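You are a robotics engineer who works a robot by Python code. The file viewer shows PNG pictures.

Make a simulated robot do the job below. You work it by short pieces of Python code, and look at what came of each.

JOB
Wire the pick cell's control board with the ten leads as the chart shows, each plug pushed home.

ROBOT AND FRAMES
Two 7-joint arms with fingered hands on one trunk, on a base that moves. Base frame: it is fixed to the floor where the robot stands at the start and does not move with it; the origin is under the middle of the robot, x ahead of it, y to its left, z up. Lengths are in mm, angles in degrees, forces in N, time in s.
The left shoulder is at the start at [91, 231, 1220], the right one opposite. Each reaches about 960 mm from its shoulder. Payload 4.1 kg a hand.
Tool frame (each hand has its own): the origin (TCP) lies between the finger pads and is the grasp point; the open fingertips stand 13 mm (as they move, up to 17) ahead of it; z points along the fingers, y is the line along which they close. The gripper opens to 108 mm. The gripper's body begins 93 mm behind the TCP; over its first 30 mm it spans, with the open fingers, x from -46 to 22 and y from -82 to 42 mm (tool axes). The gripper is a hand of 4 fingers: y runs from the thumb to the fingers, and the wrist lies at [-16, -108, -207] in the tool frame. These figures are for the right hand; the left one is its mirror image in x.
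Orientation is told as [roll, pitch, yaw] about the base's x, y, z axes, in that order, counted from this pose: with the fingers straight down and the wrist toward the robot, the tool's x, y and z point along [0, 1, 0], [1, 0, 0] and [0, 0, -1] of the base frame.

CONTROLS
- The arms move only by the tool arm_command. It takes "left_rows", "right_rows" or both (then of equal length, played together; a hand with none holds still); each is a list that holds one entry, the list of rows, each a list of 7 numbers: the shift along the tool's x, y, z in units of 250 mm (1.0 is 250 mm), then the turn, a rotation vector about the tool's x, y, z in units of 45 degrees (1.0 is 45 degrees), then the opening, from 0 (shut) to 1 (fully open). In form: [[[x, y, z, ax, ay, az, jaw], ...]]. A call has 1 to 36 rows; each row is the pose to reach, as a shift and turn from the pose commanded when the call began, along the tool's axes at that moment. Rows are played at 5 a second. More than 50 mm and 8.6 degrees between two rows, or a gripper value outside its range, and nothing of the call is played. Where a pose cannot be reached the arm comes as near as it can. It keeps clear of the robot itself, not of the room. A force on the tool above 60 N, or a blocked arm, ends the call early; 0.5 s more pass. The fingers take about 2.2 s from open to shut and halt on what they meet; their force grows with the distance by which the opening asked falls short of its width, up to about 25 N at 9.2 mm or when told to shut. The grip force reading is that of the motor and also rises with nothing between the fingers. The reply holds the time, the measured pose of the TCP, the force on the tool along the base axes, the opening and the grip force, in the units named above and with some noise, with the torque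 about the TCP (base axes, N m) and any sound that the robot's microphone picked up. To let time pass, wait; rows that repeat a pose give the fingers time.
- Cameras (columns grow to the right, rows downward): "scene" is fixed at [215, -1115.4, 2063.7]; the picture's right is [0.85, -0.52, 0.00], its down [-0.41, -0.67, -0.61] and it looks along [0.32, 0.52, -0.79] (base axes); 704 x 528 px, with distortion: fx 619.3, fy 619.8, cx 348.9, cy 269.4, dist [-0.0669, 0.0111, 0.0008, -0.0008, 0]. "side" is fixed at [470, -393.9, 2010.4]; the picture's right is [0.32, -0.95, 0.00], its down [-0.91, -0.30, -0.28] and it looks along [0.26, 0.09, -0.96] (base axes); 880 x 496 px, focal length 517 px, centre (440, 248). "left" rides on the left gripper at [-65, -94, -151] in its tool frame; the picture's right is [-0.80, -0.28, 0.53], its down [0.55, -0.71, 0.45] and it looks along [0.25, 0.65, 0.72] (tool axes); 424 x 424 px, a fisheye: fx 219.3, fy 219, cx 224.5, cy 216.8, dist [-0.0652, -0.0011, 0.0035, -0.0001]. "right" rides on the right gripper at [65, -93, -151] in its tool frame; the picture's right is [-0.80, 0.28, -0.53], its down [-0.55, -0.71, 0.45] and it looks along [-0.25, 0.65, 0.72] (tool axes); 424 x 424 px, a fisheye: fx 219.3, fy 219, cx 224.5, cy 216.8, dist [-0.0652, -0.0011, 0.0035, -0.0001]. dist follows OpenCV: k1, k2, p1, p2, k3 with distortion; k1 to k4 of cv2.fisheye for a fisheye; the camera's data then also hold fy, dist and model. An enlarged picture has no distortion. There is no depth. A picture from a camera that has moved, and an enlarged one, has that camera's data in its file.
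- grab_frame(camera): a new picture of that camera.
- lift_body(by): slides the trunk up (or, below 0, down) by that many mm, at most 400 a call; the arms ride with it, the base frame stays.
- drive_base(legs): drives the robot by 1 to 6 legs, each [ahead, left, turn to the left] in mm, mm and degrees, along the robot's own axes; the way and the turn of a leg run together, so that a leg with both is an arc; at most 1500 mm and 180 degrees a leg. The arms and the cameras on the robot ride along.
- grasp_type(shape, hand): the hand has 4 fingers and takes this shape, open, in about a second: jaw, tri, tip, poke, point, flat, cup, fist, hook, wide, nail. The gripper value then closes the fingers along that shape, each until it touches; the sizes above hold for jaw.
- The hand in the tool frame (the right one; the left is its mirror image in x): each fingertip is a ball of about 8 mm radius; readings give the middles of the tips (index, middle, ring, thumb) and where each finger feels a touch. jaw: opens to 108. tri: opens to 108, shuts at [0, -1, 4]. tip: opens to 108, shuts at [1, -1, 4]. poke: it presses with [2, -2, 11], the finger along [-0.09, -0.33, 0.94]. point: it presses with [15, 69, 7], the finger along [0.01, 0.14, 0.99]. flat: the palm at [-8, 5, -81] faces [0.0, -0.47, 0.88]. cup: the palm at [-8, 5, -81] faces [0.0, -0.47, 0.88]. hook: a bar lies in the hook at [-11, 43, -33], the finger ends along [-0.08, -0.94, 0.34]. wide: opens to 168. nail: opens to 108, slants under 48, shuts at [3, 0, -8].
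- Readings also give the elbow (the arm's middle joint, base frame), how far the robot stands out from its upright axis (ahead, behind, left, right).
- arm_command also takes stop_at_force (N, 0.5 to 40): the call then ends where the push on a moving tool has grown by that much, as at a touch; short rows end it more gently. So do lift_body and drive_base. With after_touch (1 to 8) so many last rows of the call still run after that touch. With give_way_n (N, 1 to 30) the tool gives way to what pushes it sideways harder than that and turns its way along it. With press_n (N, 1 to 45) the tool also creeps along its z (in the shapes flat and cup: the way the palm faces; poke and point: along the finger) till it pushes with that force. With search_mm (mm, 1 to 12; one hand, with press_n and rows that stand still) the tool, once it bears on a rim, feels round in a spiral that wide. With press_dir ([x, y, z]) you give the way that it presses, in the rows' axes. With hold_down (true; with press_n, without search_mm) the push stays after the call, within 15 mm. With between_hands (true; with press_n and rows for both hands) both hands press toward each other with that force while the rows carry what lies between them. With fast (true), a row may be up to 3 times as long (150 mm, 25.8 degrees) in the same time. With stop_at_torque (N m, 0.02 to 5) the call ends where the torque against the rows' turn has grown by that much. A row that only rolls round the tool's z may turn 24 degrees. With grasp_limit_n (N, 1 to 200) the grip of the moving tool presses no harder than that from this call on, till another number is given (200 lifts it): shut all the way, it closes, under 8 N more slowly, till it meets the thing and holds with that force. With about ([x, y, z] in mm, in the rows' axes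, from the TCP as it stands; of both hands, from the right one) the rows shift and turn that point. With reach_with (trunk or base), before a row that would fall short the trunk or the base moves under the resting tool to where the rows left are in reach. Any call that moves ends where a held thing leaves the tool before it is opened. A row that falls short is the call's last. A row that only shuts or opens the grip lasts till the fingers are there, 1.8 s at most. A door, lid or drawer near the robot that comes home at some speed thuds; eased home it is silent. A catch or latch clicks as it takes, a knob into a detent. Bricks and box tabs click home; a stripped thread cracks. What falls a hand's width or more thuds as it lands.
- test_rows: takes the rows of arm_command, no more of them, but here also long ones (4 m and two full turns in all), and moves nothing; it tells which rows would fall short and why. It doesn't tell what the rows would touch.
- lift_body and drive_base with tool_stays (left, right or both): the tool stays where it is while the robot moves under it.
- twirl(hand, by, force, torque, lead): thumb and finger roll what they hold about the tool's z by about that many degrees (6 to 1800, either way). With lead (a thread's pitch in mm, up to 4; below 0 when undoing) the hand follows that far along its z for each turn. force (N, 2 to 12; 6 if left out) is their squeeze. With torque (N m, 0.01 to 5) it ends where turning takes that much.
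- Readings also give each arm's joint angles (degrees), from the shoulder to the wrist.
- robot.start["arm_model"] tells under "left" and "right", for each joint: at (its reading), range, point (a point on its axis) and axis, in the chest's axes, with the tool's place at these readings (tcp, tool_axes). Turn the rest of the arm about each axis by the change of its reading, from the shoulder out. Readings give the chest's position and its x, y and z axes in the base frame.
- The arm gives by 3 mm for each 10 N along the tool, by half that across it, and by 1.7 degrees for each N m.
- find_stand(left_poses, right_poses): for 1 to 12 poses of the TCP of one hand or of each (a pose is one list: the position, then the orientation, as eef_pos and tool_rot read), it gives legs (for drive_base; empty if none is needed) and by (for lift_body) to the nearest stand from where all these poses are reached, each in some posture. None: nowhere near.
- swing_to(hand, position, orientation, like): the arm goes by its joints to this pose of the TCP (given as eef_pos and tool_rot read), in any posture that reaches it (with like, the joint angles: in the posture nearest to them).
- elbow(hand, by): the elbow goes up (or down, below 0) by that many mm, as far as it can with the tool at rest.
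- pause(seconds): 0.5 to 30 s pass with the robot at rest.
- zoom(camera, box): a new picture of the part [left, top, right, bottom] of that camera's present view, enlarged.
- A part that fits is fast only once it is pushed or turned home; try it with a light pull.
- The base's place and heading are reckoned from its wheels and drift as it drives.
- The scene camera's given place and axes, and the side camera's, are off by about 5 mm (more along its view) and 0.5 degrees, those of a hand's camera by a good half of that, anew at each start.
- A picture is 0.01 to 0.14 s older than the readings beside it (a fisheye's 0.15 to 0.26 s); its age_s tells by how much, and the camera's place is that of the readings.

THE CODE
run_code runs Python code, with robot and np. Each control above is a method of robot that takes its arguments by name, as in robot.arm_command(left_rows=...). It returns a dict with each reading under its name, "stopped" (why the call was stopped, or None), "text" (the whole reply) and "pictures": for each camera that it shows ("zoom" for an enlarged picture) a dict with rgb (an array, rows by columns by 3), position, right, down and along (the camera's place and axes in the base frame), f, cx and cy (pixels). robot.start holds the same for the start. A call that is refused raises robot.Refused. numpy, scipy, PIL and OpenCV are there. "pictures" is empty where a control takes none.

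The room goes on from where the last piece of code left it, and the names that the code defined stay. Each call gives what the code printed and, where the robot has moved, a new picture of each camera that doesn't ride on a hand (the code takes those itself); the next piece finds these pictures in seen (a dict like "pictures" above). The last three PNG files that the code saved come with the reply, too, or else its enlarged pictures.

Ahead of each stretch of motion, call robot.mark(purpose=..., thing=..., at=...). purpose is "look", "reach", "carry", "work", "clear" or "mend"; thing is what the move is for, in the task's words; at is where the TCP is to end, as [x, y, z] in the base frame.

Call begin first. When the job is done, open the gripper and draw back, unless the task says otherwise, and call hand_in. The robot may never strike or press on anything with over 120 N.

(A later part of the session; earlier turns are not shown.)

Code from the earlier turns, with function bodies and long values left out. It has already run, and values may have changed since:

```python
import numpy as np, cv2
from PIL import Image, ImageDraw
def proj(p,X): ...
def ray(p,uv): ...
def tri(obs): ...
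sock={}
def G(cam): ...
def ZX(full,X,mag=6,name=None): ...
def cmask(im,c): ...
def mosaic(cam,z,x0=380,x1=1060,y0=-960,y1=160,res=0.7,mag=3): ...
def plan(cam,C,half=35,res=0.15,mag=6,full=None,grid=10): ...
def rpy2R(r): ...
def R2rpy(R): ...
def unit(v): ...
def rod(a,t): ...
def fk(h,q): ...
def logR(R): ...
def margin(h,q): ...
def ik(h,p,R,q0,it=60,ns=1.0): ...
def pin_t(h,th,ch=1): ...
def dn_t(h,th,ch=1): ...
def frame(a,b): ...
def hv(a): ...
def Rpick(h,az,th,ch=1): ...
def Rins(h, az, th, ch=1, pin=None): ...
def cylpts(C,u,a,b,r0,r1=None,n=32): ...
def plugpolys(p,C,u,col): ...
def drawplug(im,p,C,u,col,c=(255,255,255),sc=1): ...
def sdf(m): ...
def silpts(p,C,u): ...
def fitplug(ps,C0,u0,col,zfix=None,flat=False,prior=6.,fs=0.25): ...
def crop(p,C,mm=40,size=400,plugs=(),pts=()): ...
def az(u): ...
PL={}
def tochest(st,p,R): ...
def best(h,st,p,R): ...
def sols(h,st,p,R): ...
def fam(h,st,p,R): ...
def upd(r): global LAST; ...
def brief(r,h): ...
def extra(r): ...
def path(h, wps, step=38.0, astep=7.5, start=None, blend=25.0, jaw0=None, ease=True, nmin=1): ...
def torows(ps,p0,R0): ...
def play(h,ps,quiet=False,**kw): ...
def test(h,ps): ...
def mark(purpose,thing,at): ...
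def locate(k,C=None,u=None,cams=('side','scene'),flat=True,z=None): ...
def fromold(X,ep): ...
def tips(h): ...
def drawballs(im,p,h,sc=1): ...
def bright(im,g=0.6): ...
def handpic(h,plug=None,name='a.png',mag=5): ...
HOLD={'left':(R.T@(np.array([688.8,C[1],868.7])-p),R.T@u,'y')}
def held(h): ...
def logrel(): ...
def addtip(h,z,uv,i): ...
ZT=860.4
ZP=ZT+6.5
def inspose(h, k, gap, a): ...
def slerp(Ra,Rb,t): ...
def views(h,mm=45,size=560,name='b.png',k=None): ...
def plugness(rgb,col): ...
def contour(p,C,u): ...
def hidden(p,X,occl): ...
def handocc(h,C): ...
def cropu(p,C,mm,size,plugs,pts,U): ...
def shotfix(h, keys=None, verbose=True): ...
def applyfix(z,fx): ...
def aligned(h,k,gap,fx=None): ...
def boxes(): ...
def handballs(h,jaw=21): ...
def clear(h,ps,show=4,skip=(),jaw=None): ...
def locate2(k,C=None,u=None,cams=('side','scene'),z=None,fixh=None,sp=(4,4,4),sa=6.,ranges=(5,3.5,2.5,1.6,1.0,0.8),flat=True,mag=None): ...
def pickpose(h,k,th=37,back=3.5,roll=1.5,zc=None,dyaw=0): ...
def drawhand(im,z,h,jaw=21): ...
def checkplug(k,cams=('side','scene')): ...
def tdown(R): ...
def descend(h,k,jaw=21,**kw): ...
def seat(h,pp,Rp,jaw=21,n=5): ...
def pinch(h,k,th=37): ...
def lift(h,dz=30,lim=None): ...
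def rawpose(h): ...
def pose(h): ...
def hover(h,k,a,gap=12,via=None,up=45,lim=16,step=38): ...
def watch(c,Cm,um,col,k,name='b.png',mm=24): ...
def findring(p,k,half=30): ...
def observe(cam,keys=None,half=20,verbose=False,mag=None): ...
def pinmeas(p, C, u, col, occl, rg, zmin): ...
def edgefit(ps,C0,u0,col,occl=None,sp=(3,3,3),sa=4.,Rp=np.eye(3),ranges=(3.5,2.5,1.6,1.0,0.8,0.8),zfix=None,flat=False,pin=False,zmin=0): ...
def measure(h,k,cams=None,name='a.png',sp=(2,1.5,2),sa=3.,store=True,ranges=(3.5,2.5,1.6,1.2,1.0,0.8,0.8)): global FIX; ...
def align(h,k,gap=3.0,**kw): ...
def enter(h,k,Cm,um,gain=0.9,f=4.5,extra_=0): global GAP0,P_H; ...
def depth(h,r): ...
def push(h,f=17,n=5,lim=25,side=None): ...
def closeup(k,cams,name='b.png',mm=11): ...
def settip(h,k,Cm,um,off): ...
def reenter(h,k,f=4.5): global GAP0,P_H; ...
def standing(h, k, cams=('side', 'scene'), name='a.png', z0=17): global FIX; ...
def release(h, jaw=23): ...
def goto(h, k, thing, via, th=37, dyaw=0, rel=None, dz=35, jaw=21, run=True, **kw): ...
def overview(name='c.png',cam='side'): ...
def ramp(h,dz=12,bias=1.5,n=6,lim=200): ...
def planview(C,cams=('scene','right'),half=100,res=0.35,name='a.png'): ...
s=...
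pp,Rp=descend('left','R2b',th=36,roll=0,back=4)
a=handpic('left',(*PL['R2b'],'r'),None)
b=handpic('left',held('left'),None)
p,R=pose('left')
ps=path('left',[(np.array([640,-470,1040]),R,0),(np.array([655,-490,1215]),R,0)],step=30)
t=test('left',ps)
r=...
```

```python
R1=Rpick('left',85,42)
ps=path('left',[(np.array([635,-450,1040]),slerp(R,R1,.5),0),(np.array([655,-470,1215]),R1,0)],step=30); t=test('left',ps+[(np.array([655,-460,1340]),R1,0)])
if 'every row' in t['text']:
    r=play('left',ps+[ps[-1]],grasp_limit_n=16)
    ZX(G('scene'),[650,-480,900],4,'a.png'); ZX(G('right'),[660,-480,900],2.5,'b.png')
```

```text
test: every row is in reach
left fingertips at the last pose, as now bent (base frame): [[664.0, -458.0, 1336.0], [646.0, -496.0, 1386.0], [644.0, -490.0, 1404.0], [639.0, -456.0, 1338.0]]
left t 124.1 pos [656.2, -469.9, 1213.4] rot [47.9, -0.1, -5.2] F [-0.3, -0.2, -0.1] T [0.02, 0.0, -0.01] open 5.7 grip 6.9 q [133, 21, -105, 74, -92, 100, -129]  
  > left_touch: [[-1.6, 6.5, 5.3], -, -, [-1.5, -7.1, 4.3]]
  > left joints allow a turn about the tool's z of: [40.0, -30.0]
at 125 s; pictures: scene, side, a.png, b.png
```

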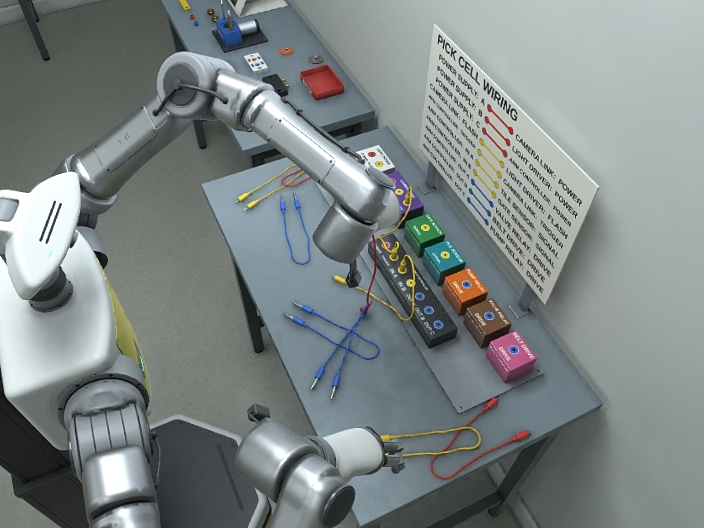

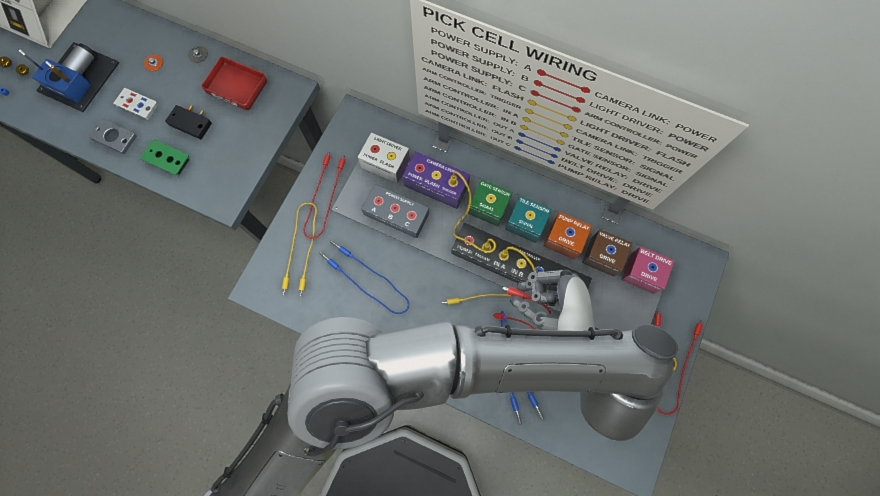

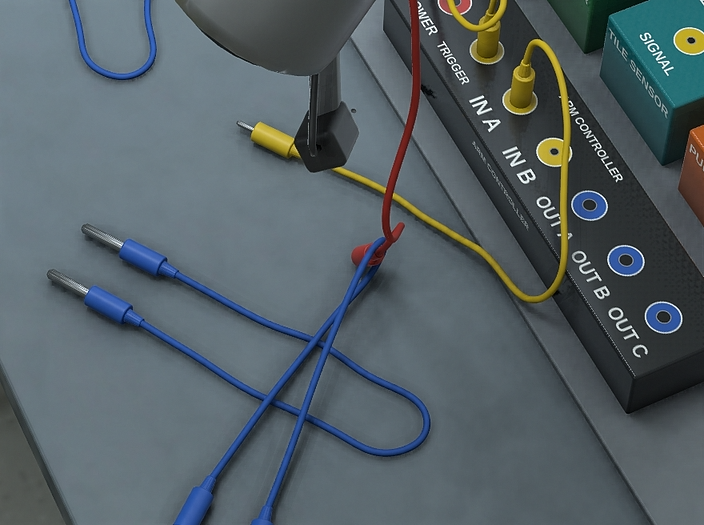

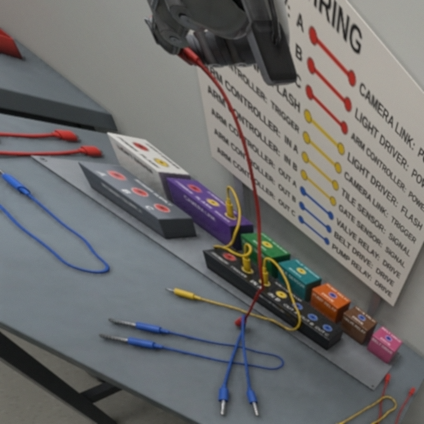

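```python
p,R=pose('left')
ps=path('left',[(np.array([665,-462,1325]),R,0)],step=18)
r=play('left',ps+[ps[-1]]*2)
ZX(G('scene'),[660,-490,930],5,'a.png'); ZX(G('right'),[665,-490,930],4,'b.png')
```

```text
left t 128.0 pos [665.0, -459.7, 1326.6] rot [47.9, -0.1, -5.2] F [0.0, -1.0, 0.0] T [-0.02, -0.02, -0.03] open 5.5 grip 7.2 q [139, 24, -103, 64, -92, 103, -144]  
  > left_mean force: [-0.27, -0.03, 0.04]
  > left_touch: [[-1.2, 6.4, 4.5], -, -, [-2.1, -7.3, 4.3]]
  > right_mean force: [0.01, -0.03, 0.06]
  > left joints allow a turn about the tool's z of: [30.0, -40.0]
at 129 s; pictures: scene, side, a.png, b.png
```

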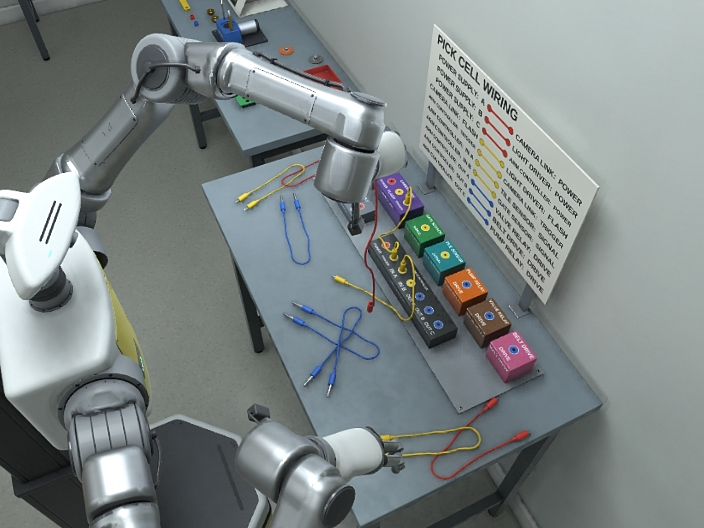

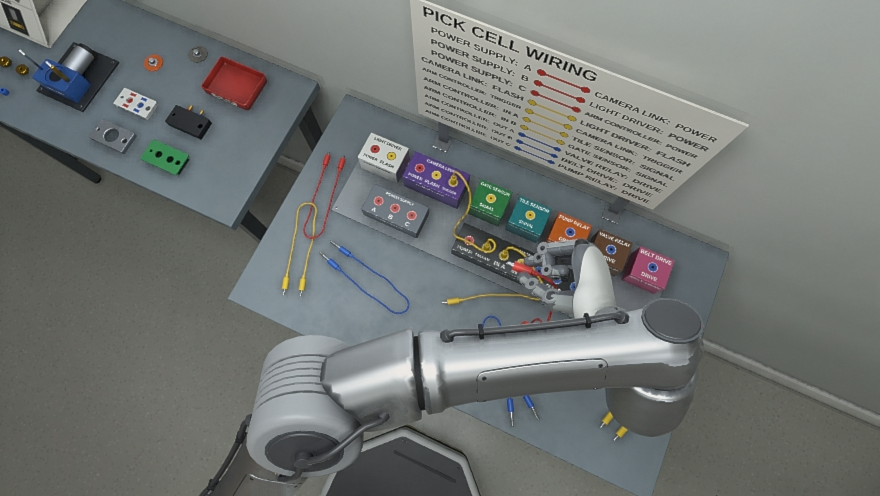

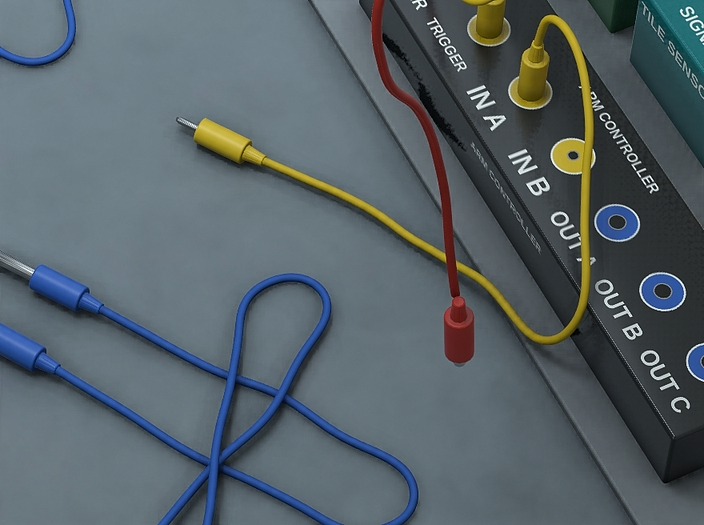

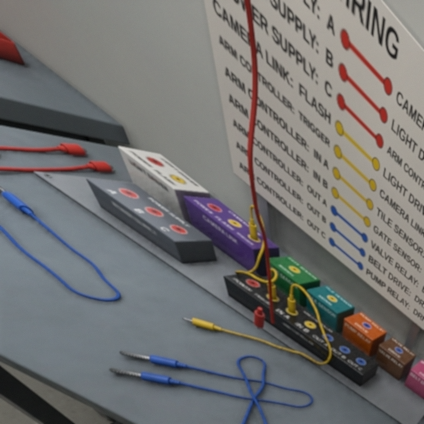

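```python
zs_=ZX(G('scene'),[660,-490,930],5); zr=ZX(G('right'),[665,-490,930],4)
X,err=tri([(zs_,(459,335)),(zr,(259,319))]); p,R=pose('left'); print(X,err,X-p); HANG=X-p
tgt=np.array([727,-168,ZT+22+18])-HANG; print(tgt)
Rh=Rins('left',-10,None,pin=pin_t('left',38)); ph=sock['PS_B']+[0,0,40]
ps=path('left',[(np.array([tgt[0]-15,tgt[1]-60,p[2]]),R,0),(tgt,R,0)],step=30,blend=40); ps+=[ps[-1]]*2
rest=path('left',[(tgt+[0,-20,-70],R,0),(tgt+[5,-110,-170],slerp(R,Rh,.25),0),(np.array([790,-215,1030]),slerp(R,Rh,.85),0),(ph,Rh,0)],start=(tgt,R),jaw0=0)
t=test('left',ps+rest)
if 'every row' in t['text']:
    r=play('left',ps)
    a=ZX(G('scene'),[720,-180,900],5,'a.png'); b=ZX(G('right'),[720,-180,900],6,'b.png')
```

```text
[ 636.8 -545.2  997.6] [37.79654343655264, 37.7965434365527] [ -28.7  -83.8 -329.4]
[ 755.7  -84.2 1229.8]
test: every row is in reach
left fingertips at the last pose, as now bent (base frame): [[828.0, -164.0, 944.0], [777.0, -168.0, 991.0], [758.0, -167.0, 986.0], [822.0, -187.0, 945.0]]
left t 136.2 pos [752.6, -84.5, 1229.5] rot [47.9, -0.1, -5.2] F [0.7, -0.2, -0.7] T [0.03, 0.01, -0.02] open 4.8 grip 7.3 q [130, 68, -117, 95, -111, 81, -148]  
  > left_mean force: [0.25, -0.4, -0.4]
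  > left_touch: [[-1.8, 5.4, 5.1], -, -, [-2.8, -7.1, 4.2]]
  > right_mean force: [0.38, -0.15, 0.13]
  > left joints allow a turn about the tool's z of: [10.0, -110.0]
at 137 s; pictures: scene, side, a.png, b.png
```

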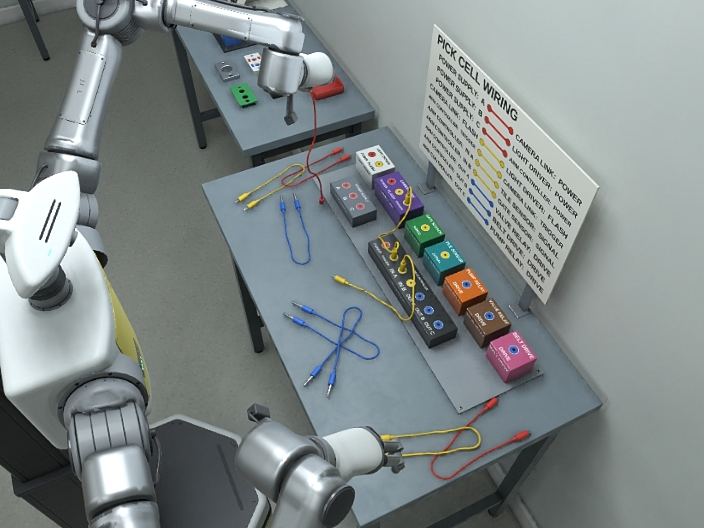

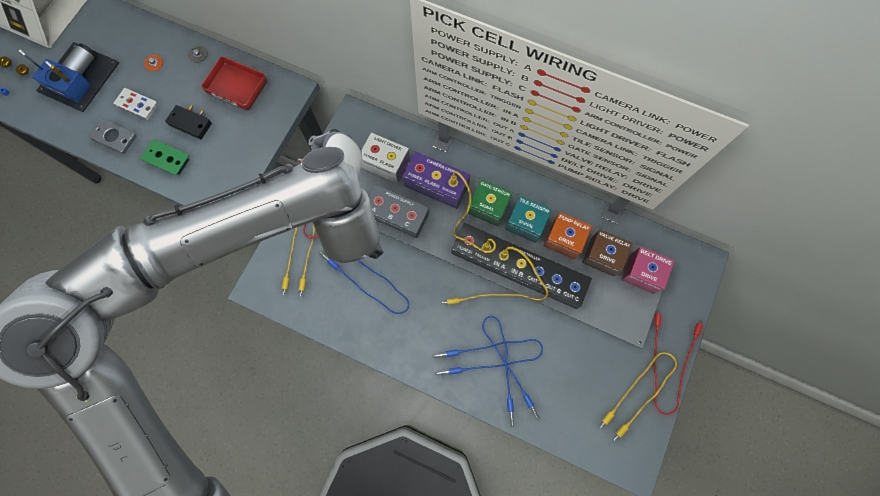

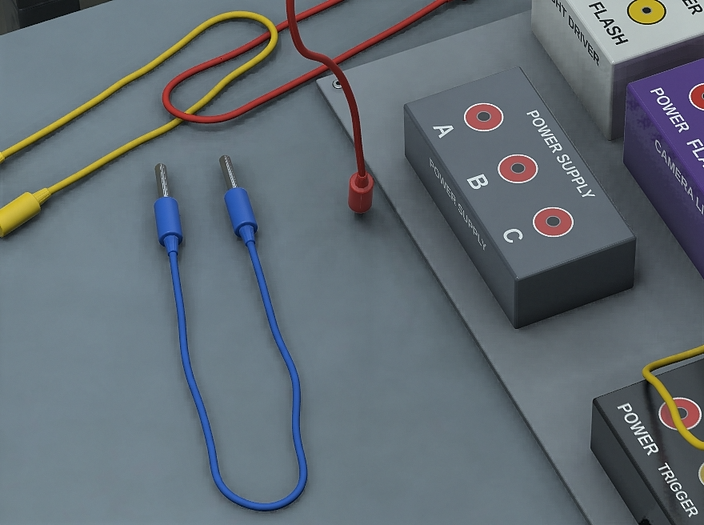

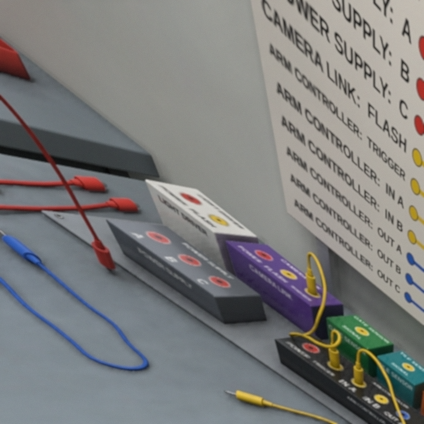

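```python
a=ZX(G('scene'),[740,-160,890],6,'a.png'); b=ZX(G('right'),[740,-160,890],12,'b.png')
def blob(z,col,C,rad=45):
    m=cv2.morphologyEx(cmask(z['rgb'],col).astype(np.uint8),cv2.MORPH_CLOSE,np.ones((3,3),np.uint8)); d=cv2.GaussianBlur(cv2.distanceTransform(m,cv2.DIST_L2,5),(0,0),3)
    uv=proj(z,C)[0]; rp=rad*z['f']/((np.array(C)-z['position'])@z['along']); yy,xx=np.indices(d.shape); d=d*(np.hypot(xx-uv[0],yy-uv[1])<rp)
    w=np.clip(d-0.75*d.max(),0,None); return np.array([(w*xx).sum(),(w*yy).sum()])/w.sum()+0.5
ua,ub=blob(a,'r',[740,-150,880]),blob(b,'r',[740,-150,880]); print(ua,ub,tri([(a,ua),(b,ub)]))
ZX(G('left'),[740,-150,880],3,'c.png')
```

```text
[345.6 207.5] [121.1 298.6] (array([ 757.1, -127. ,  885.6]), [1.159621628877156, 1.1596216288770957])
at 137 s; pictures: a.png, b.png, c.png
```

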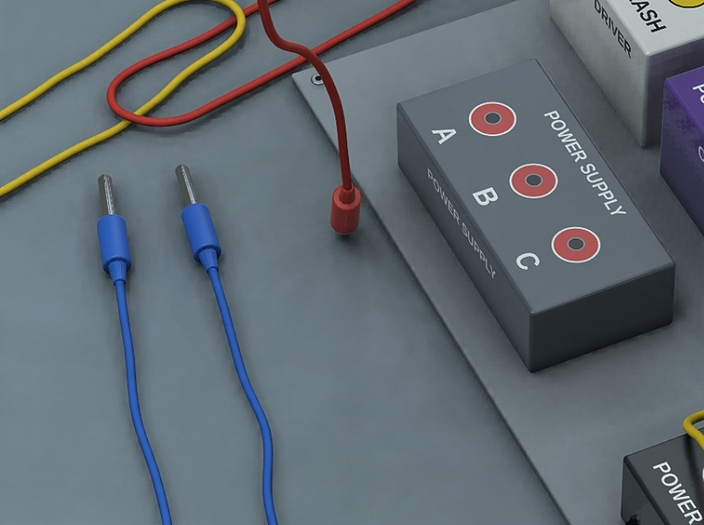

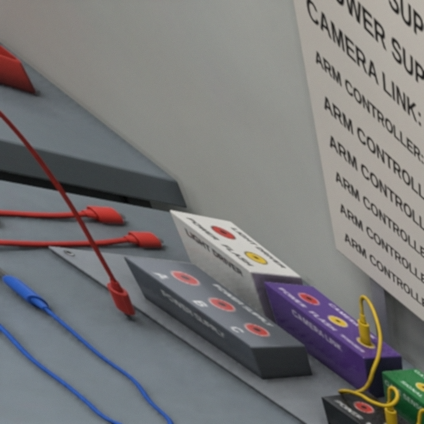

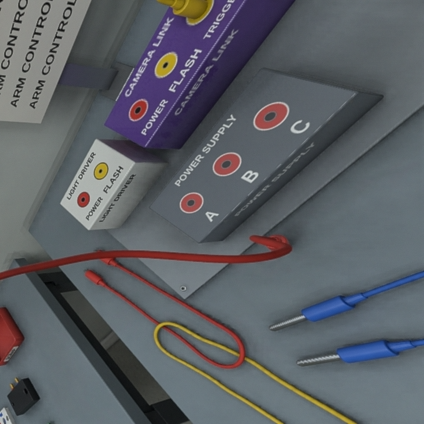

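```python
p,R=pose('left'); HOLD['left']=(np.array([0.8,-1.5,9.]),pin_t('left',38),'r')
ph,Rh=inspose('left','PS_B',14,-12)
ps=path('left',[(p+[-30,-25,3],R,0)],step=12)+path('left',[(p+[-33,-60,-25],R,0),(p+[-30,-130,-110],slerp(R,Rh,.2),0),(np.array([770,-230,1040]),slerp(R,Rh,.75),0),(ph+[-5,-8,30],Rh,0),(ph,Rh,0)],start=(p+[-30,-25,3],R),step=28); ps+=[ps[-1]]*2
clear('left',ps); t=test('left',ps)
if 'every row' in t['text']:
    r=play('left',ps)
    Cm,um=measure('left','PS_B',sa=4); planview([720,-220,ZP],('scene','side','right'),half=125,res=0.5,name='b.png')
```

```text
clear: 
test: every row is in reach
left fingertips at the last pose, as now bent (base frame): [[827.0, -160.0, 948.0], [775.0, -162.0, 996.0], [756.0, -160.0, 991.0], [820.0, -183.0, 949.0]]
left t 143.1 pos [819.7, -170.5, 951.3] rot [-37.9, -0.2, 78.1] F [-0.3, -0.4, -0.2] T [0.0, -0.02, 0.0] open 5.6 grip 6.8 q [94, 56, -105, 94, -129, 78, -13]  
  > left_mean force: [-0.12, 0.22, -0.25]
  > left_touch: [[-0.5, 5.6, 5.3], -, -, [-1.9, -6.7, 4.1]]
  > right_mean force: [-0.07, -0.26, 0.03]
  > left joints allow a turn about the tool's z of: [50.0, -360.0]
shot 6 shift [-1.4  1.2 -0.4] rot [-0.07, 0.07, 0.0] res 0.06
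plug in tool [ 1.6 -2.8  7.7] theta 41.7 side -2.3 {'n': [27, 34, 19], 'pin': [0, 0, 0], 'rms': 0.14, 'tipsd': [0.6, 0.57, 0.53]}
tip - socket [-4.3 -0.1 14.8] lean xy deg [-4.1 -1.3]
at 143 s; pictures: scene, side, a.png, b.png
```

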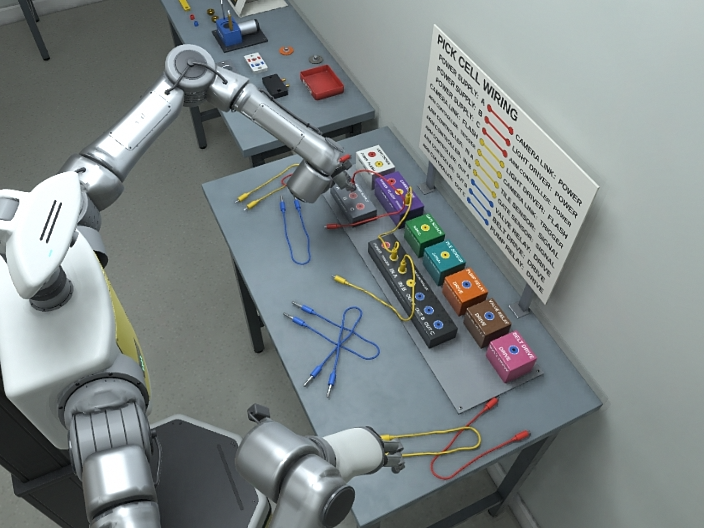

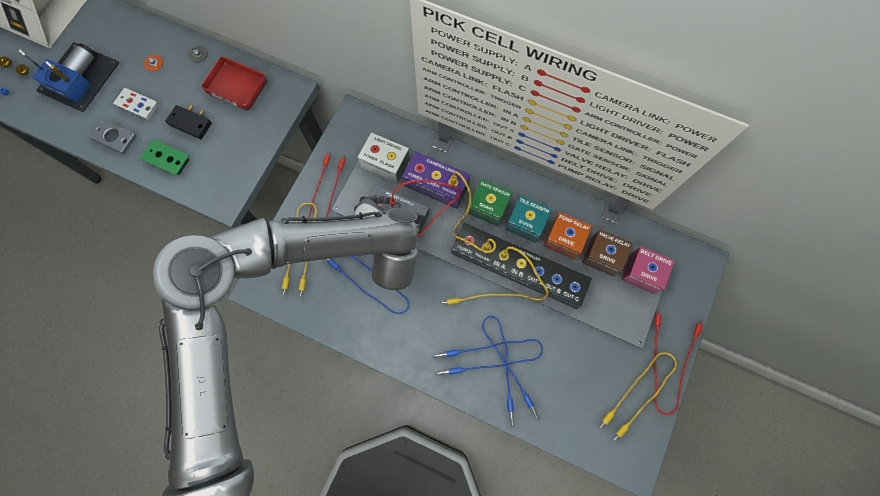

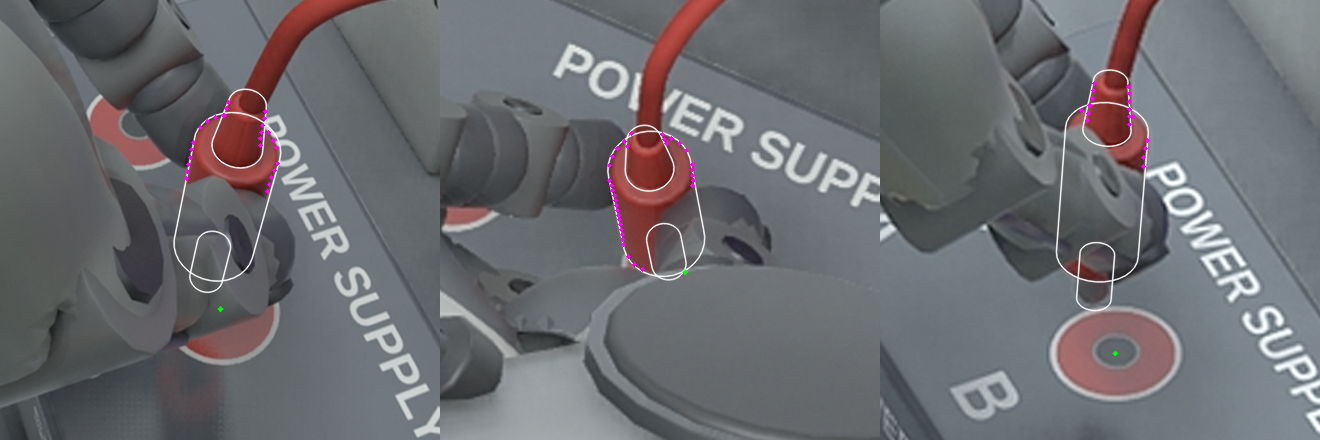

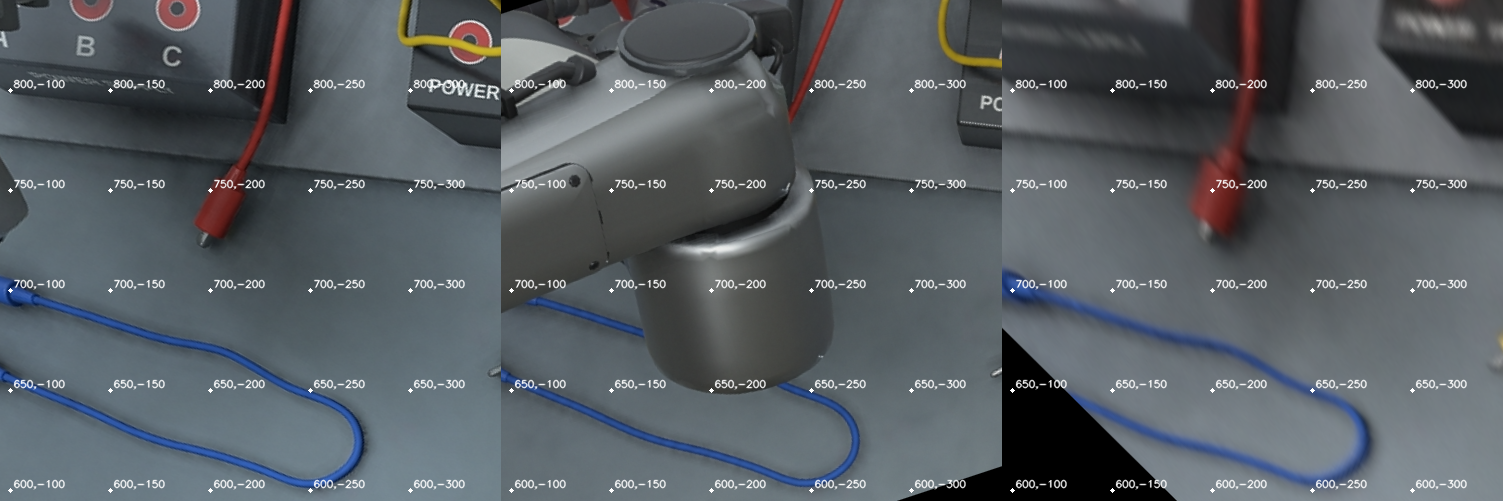

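```python
s=open('/workdir/lib12.py').read().replace("if d@f['along']/dist<0.45: continue","if d@f['along']/dist<0.3: continue").replace("d@full['along']/dist<0.45","d@full['along']/dist<0.33").replace("-d[2]/dist<0.3)","-d[2]/dist<0.27)"); open('/workdir/lib12.py','w').write(s); exec(s)
Cm,um=measure('left','PS_B',name='c.png')
Cm,um=align('left','PS_B')
closeup('PS_B',('scene','right','side'))
```

```text
shot 6 shift [-1.4  1.2 -0.4] rot [-0.07, 0.07, 0.0] res 0.06
shot 6 shift [-2.  -0.1  0.1] rot [0.02, 0.01, 0.09] res 0.19
plug in tool [ 1.4 -3.1  7.1] theta 42.3 side -2.4 {'n': [27, 33, 19, 16], 'pin': [0, 0, 0, 1], 'rms': 0.14, 'tipsd': [0.54, 0.56, 0.34]}
tip - socket [-4.9 -0.3 15.4] lean xy deg [-4.7 -1.3]
left t 144.8 pos [823.6, -170.1, 939.7] rot [-42.4, -2.5, 77.9] F [0.0, -0.6, -0.2] T [0.01, 0.01, 0.01] open 5.6 grip 7.7 q [93, 55, -106, 96, -136, 80, -7]  
shot 6 shift [-1.9  0.   1. ] rot [-0.07, -0.04, -0.04] res 0.05
shot 6 shift [-2.2 -0.5  0.2] rot [0.02, 0.01, 0.1] res 0.18
plug in tool [ 1.5 -3.1  7.1] theta 42.6 side -2.4 {'n': [28, 31, 18, 17], 'pin': [0, 0, 0, 1], 'rms': 0.15, 'tipsd': [0.5, 0.5, 0.29]}
tip - socket [1.2 1.  3.6] lean xy deg [-0.1  0.1]
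at 145 s; pictures: scene, side, c.png, a.png, b.png
```

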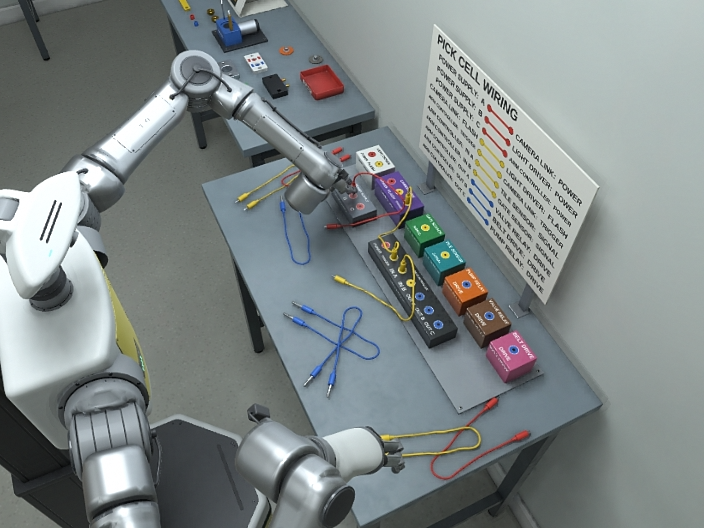

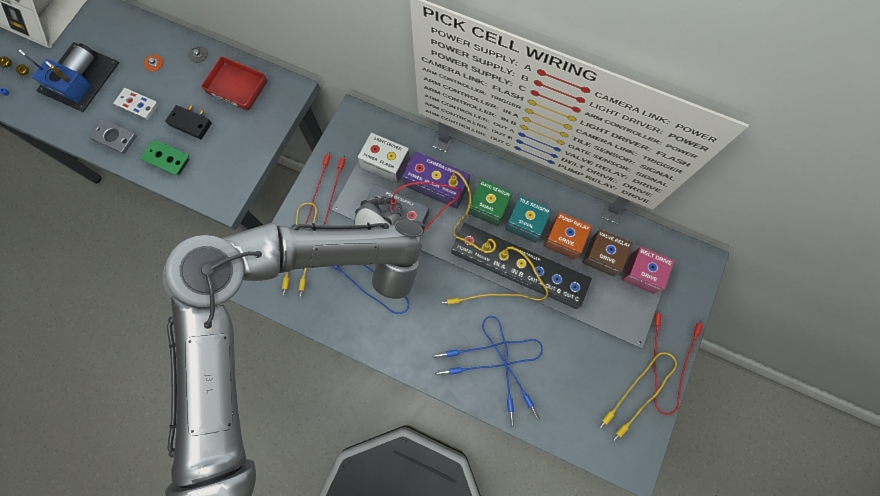

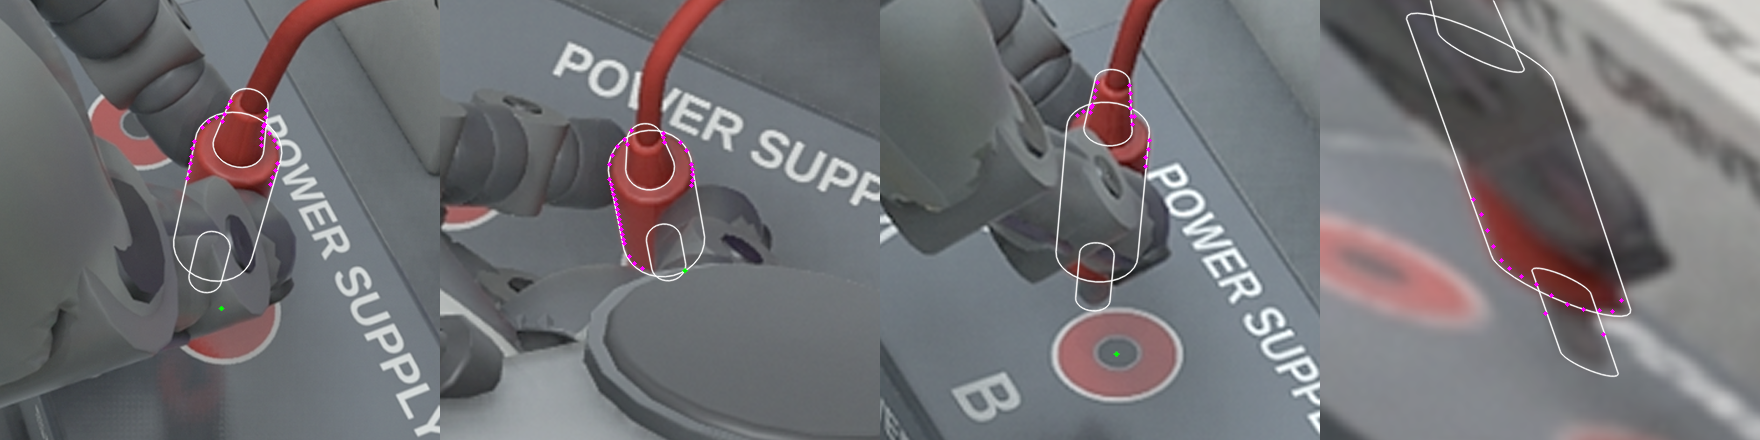

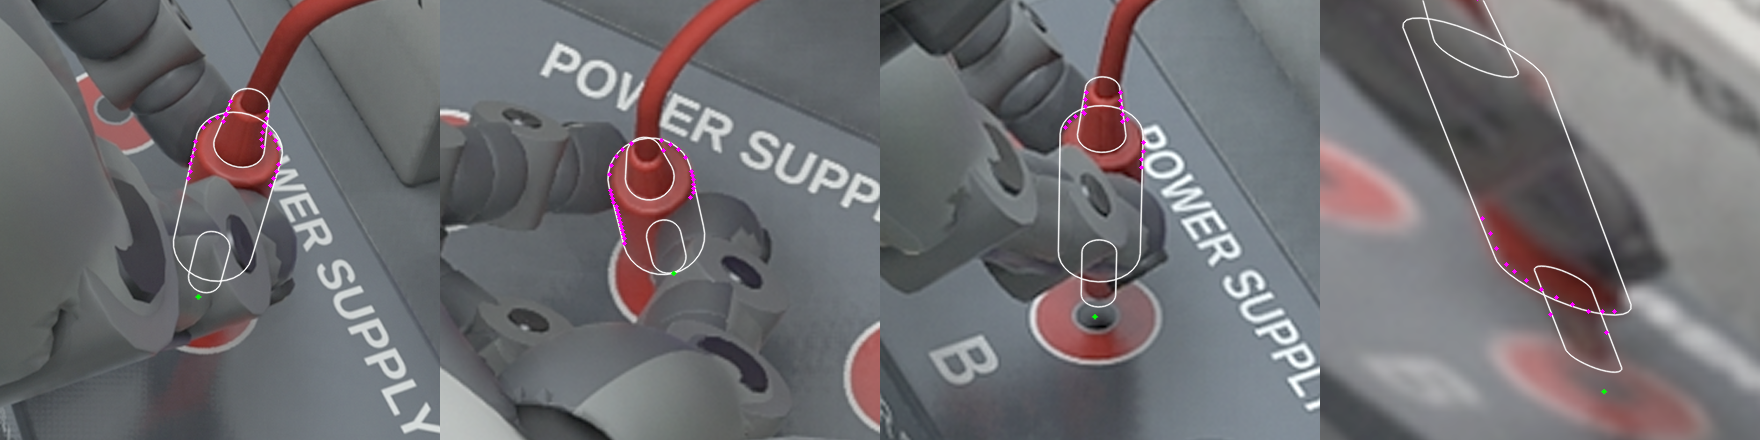

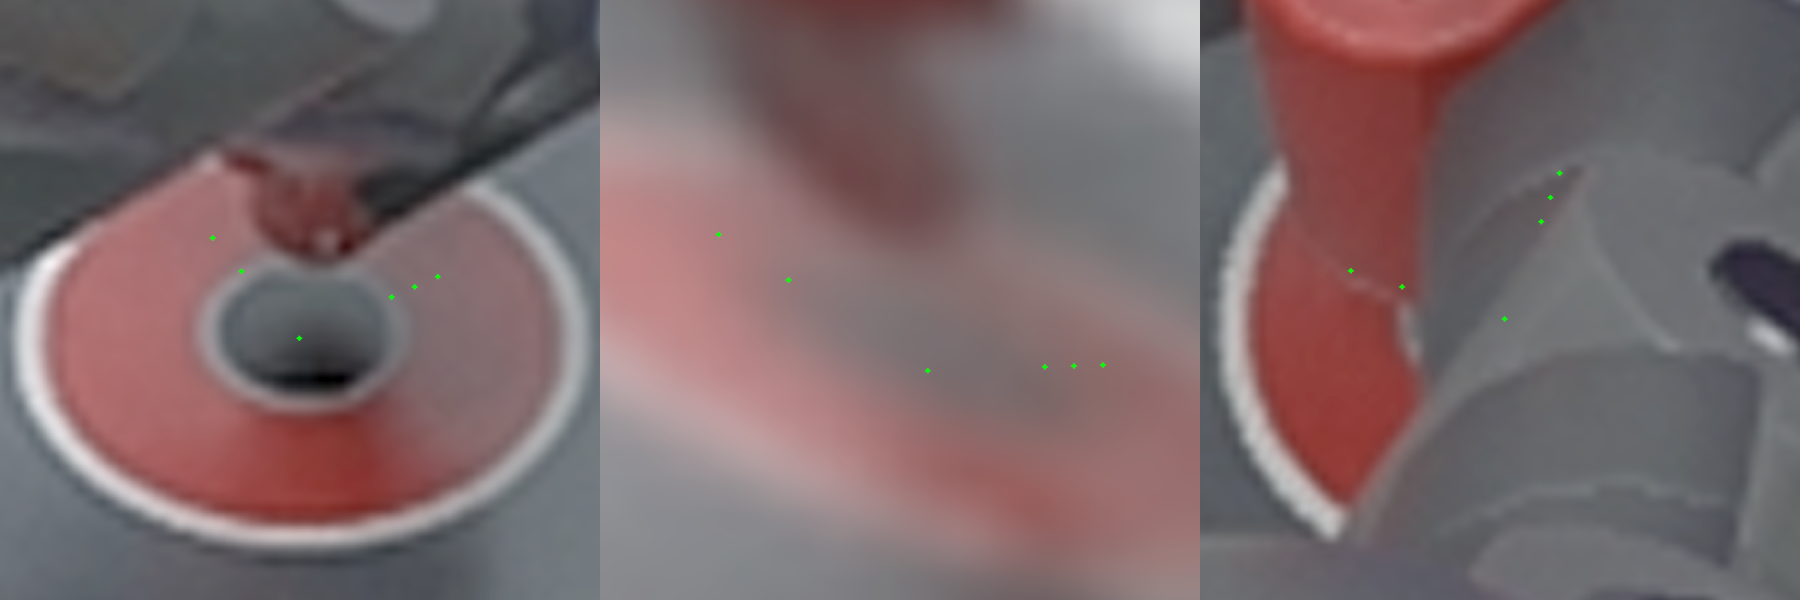

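```python
mark('work','red lead plug into POWER SUPPLY: B',pose('left')[0]+[0,0,-13])
r=enter('left','PS_B',Cm,um,gain=0.8,extra_=1)
C,d=standing('left','PS_B',z0=18); closeup('PS_B',('scene','right','side'))
```

```text
left t 147.1 pos [822.1, -172.6, 932.9] rot [-42.4, -2.5, 77.9] F [0.0, 0.0, -1.2] T [-0.01, 0.0, 0.0] open 4.7 grip 15.5 q [92, 54, -106, 96, -136, 80, -7] STOP stopped in row 9 (left hand): the force on the tool changed by as much as was asked; the commanded pose now lies on the row's line, as far along as the tool got
 depth by arm 2.9 shift [-2.1 -2.7] touch [[-3.3, 5.7, 4.9], None, None, [-2.6, -5.9, 4.3]] heard None mean None
gap under shoulder 5.3 off [ 1.2 -1. ] | plug from pinch: forward 0.7 side -1.3 up -5.3 [25, 28, 18]
at 147 s; pictures: scene, side, a.png, b.png
```

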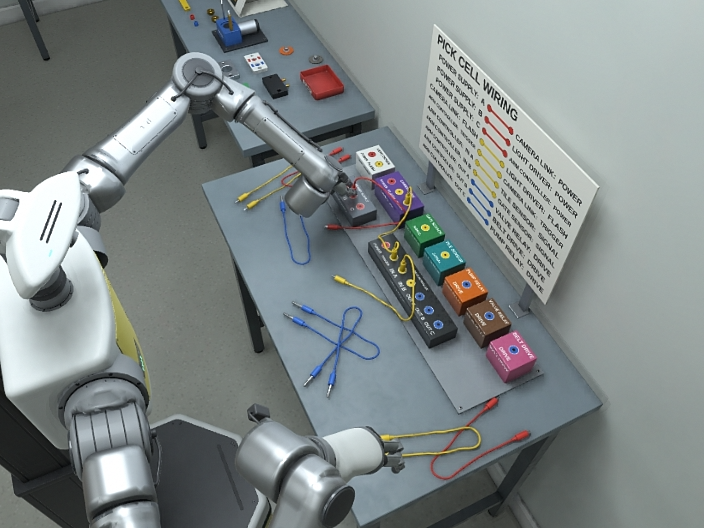

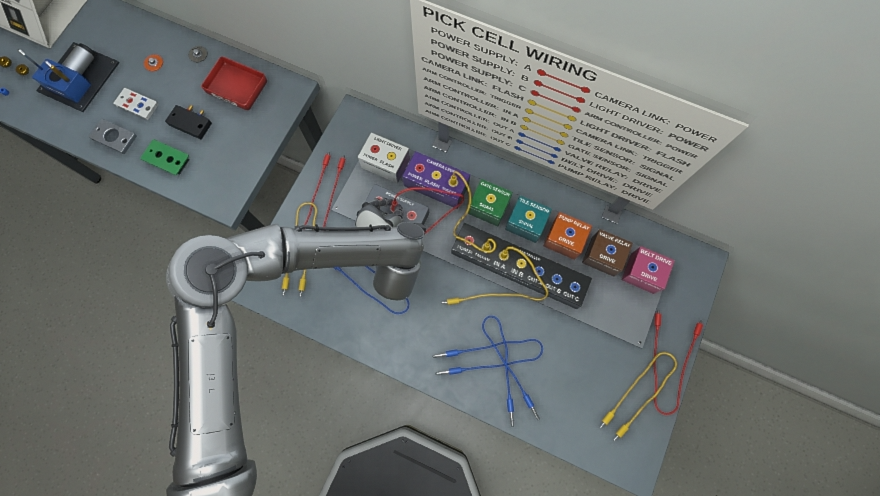

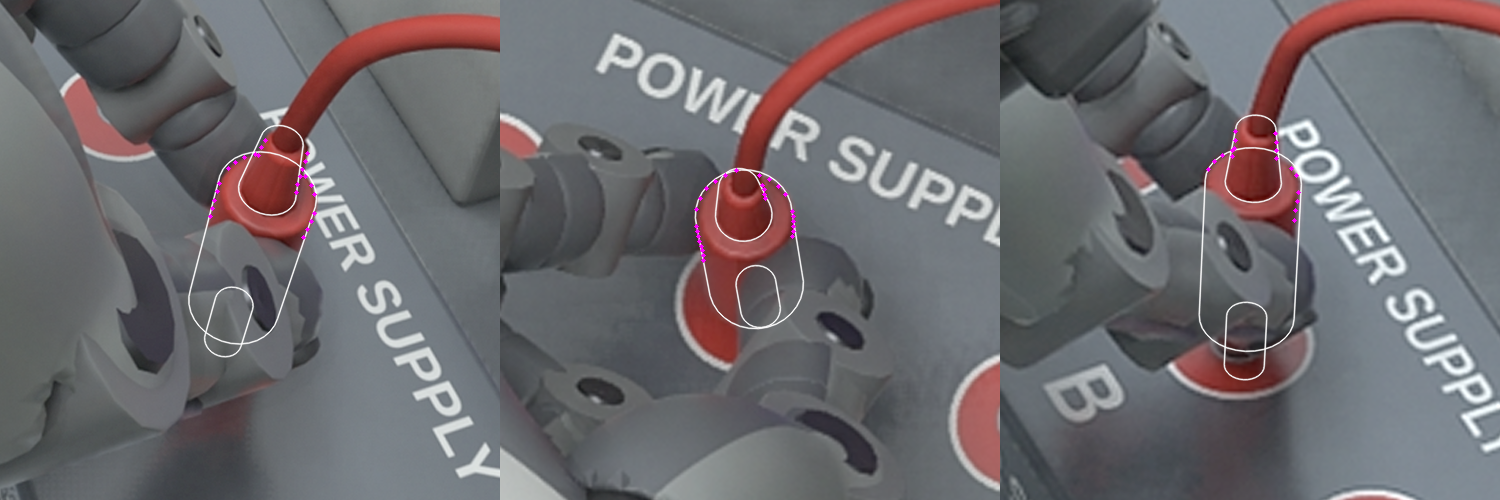

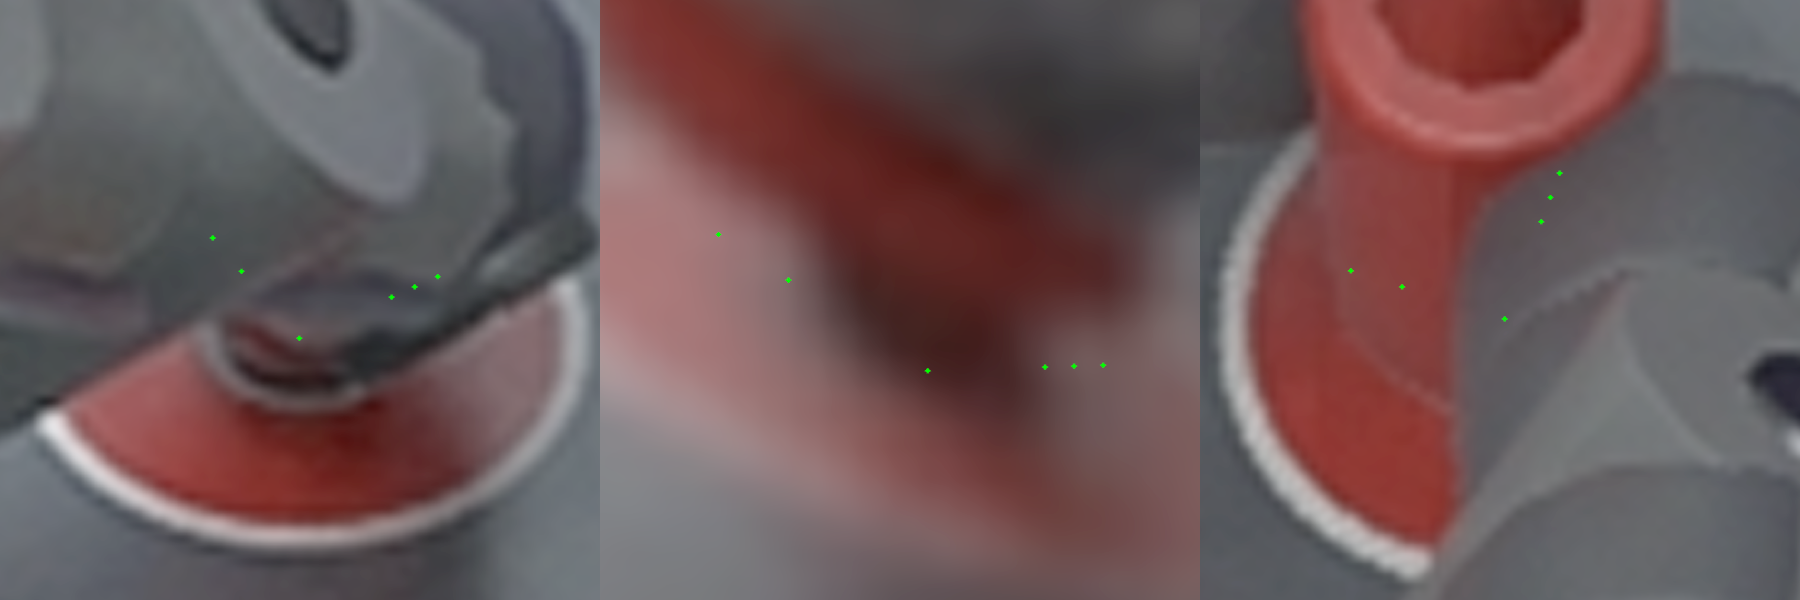

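```python
def ramp(h,dz=12,bias=1.5,n=6,lim=200,e=(0,0)):
    p,R=pose(h); fw=unit(R[:,2]*[1,1,0]); b=fw*bias+np.r_[e,0]
    rows=[(p+b*min(1,(i+1)/(n-1))+[0,0,-dz*(i+1)/n],R,0) for i in range(n)]; rows+=[rows[-1]]
    r=play(h,rows,quiet=True,grasp_limit_n=lim); brief(r,h); depth(h,r); return r
r=ramp('left',12,0.5,e=(0,0.7))
C,d=standing('left','PS_B',z0=16)
```

```text
left t 149.2 pos [821.7, -171.2, 924.6] rot [-42.7, -2.6, 77.8] F [-1.8, -0.4, 10.2] T [-0.03, -0.02, 0.0] open 4.1 grip 25.0 q [91, 54, -106, 95, -137, 79, -6]  
 depth by arm 11.0 shift [-1.8 -0.9] touch [[-1.9, 5.9, 6.1], None, None, [-1.9, -6.6, 3.4]] heard snap mean None
gap under shoulder 0.4 off [1.4 0.3] | plug from pinch: forward 1.2 side -2.0 up -3.5 [26, 24, 20]
at 149 s; pictures: scene, side, a.png
```

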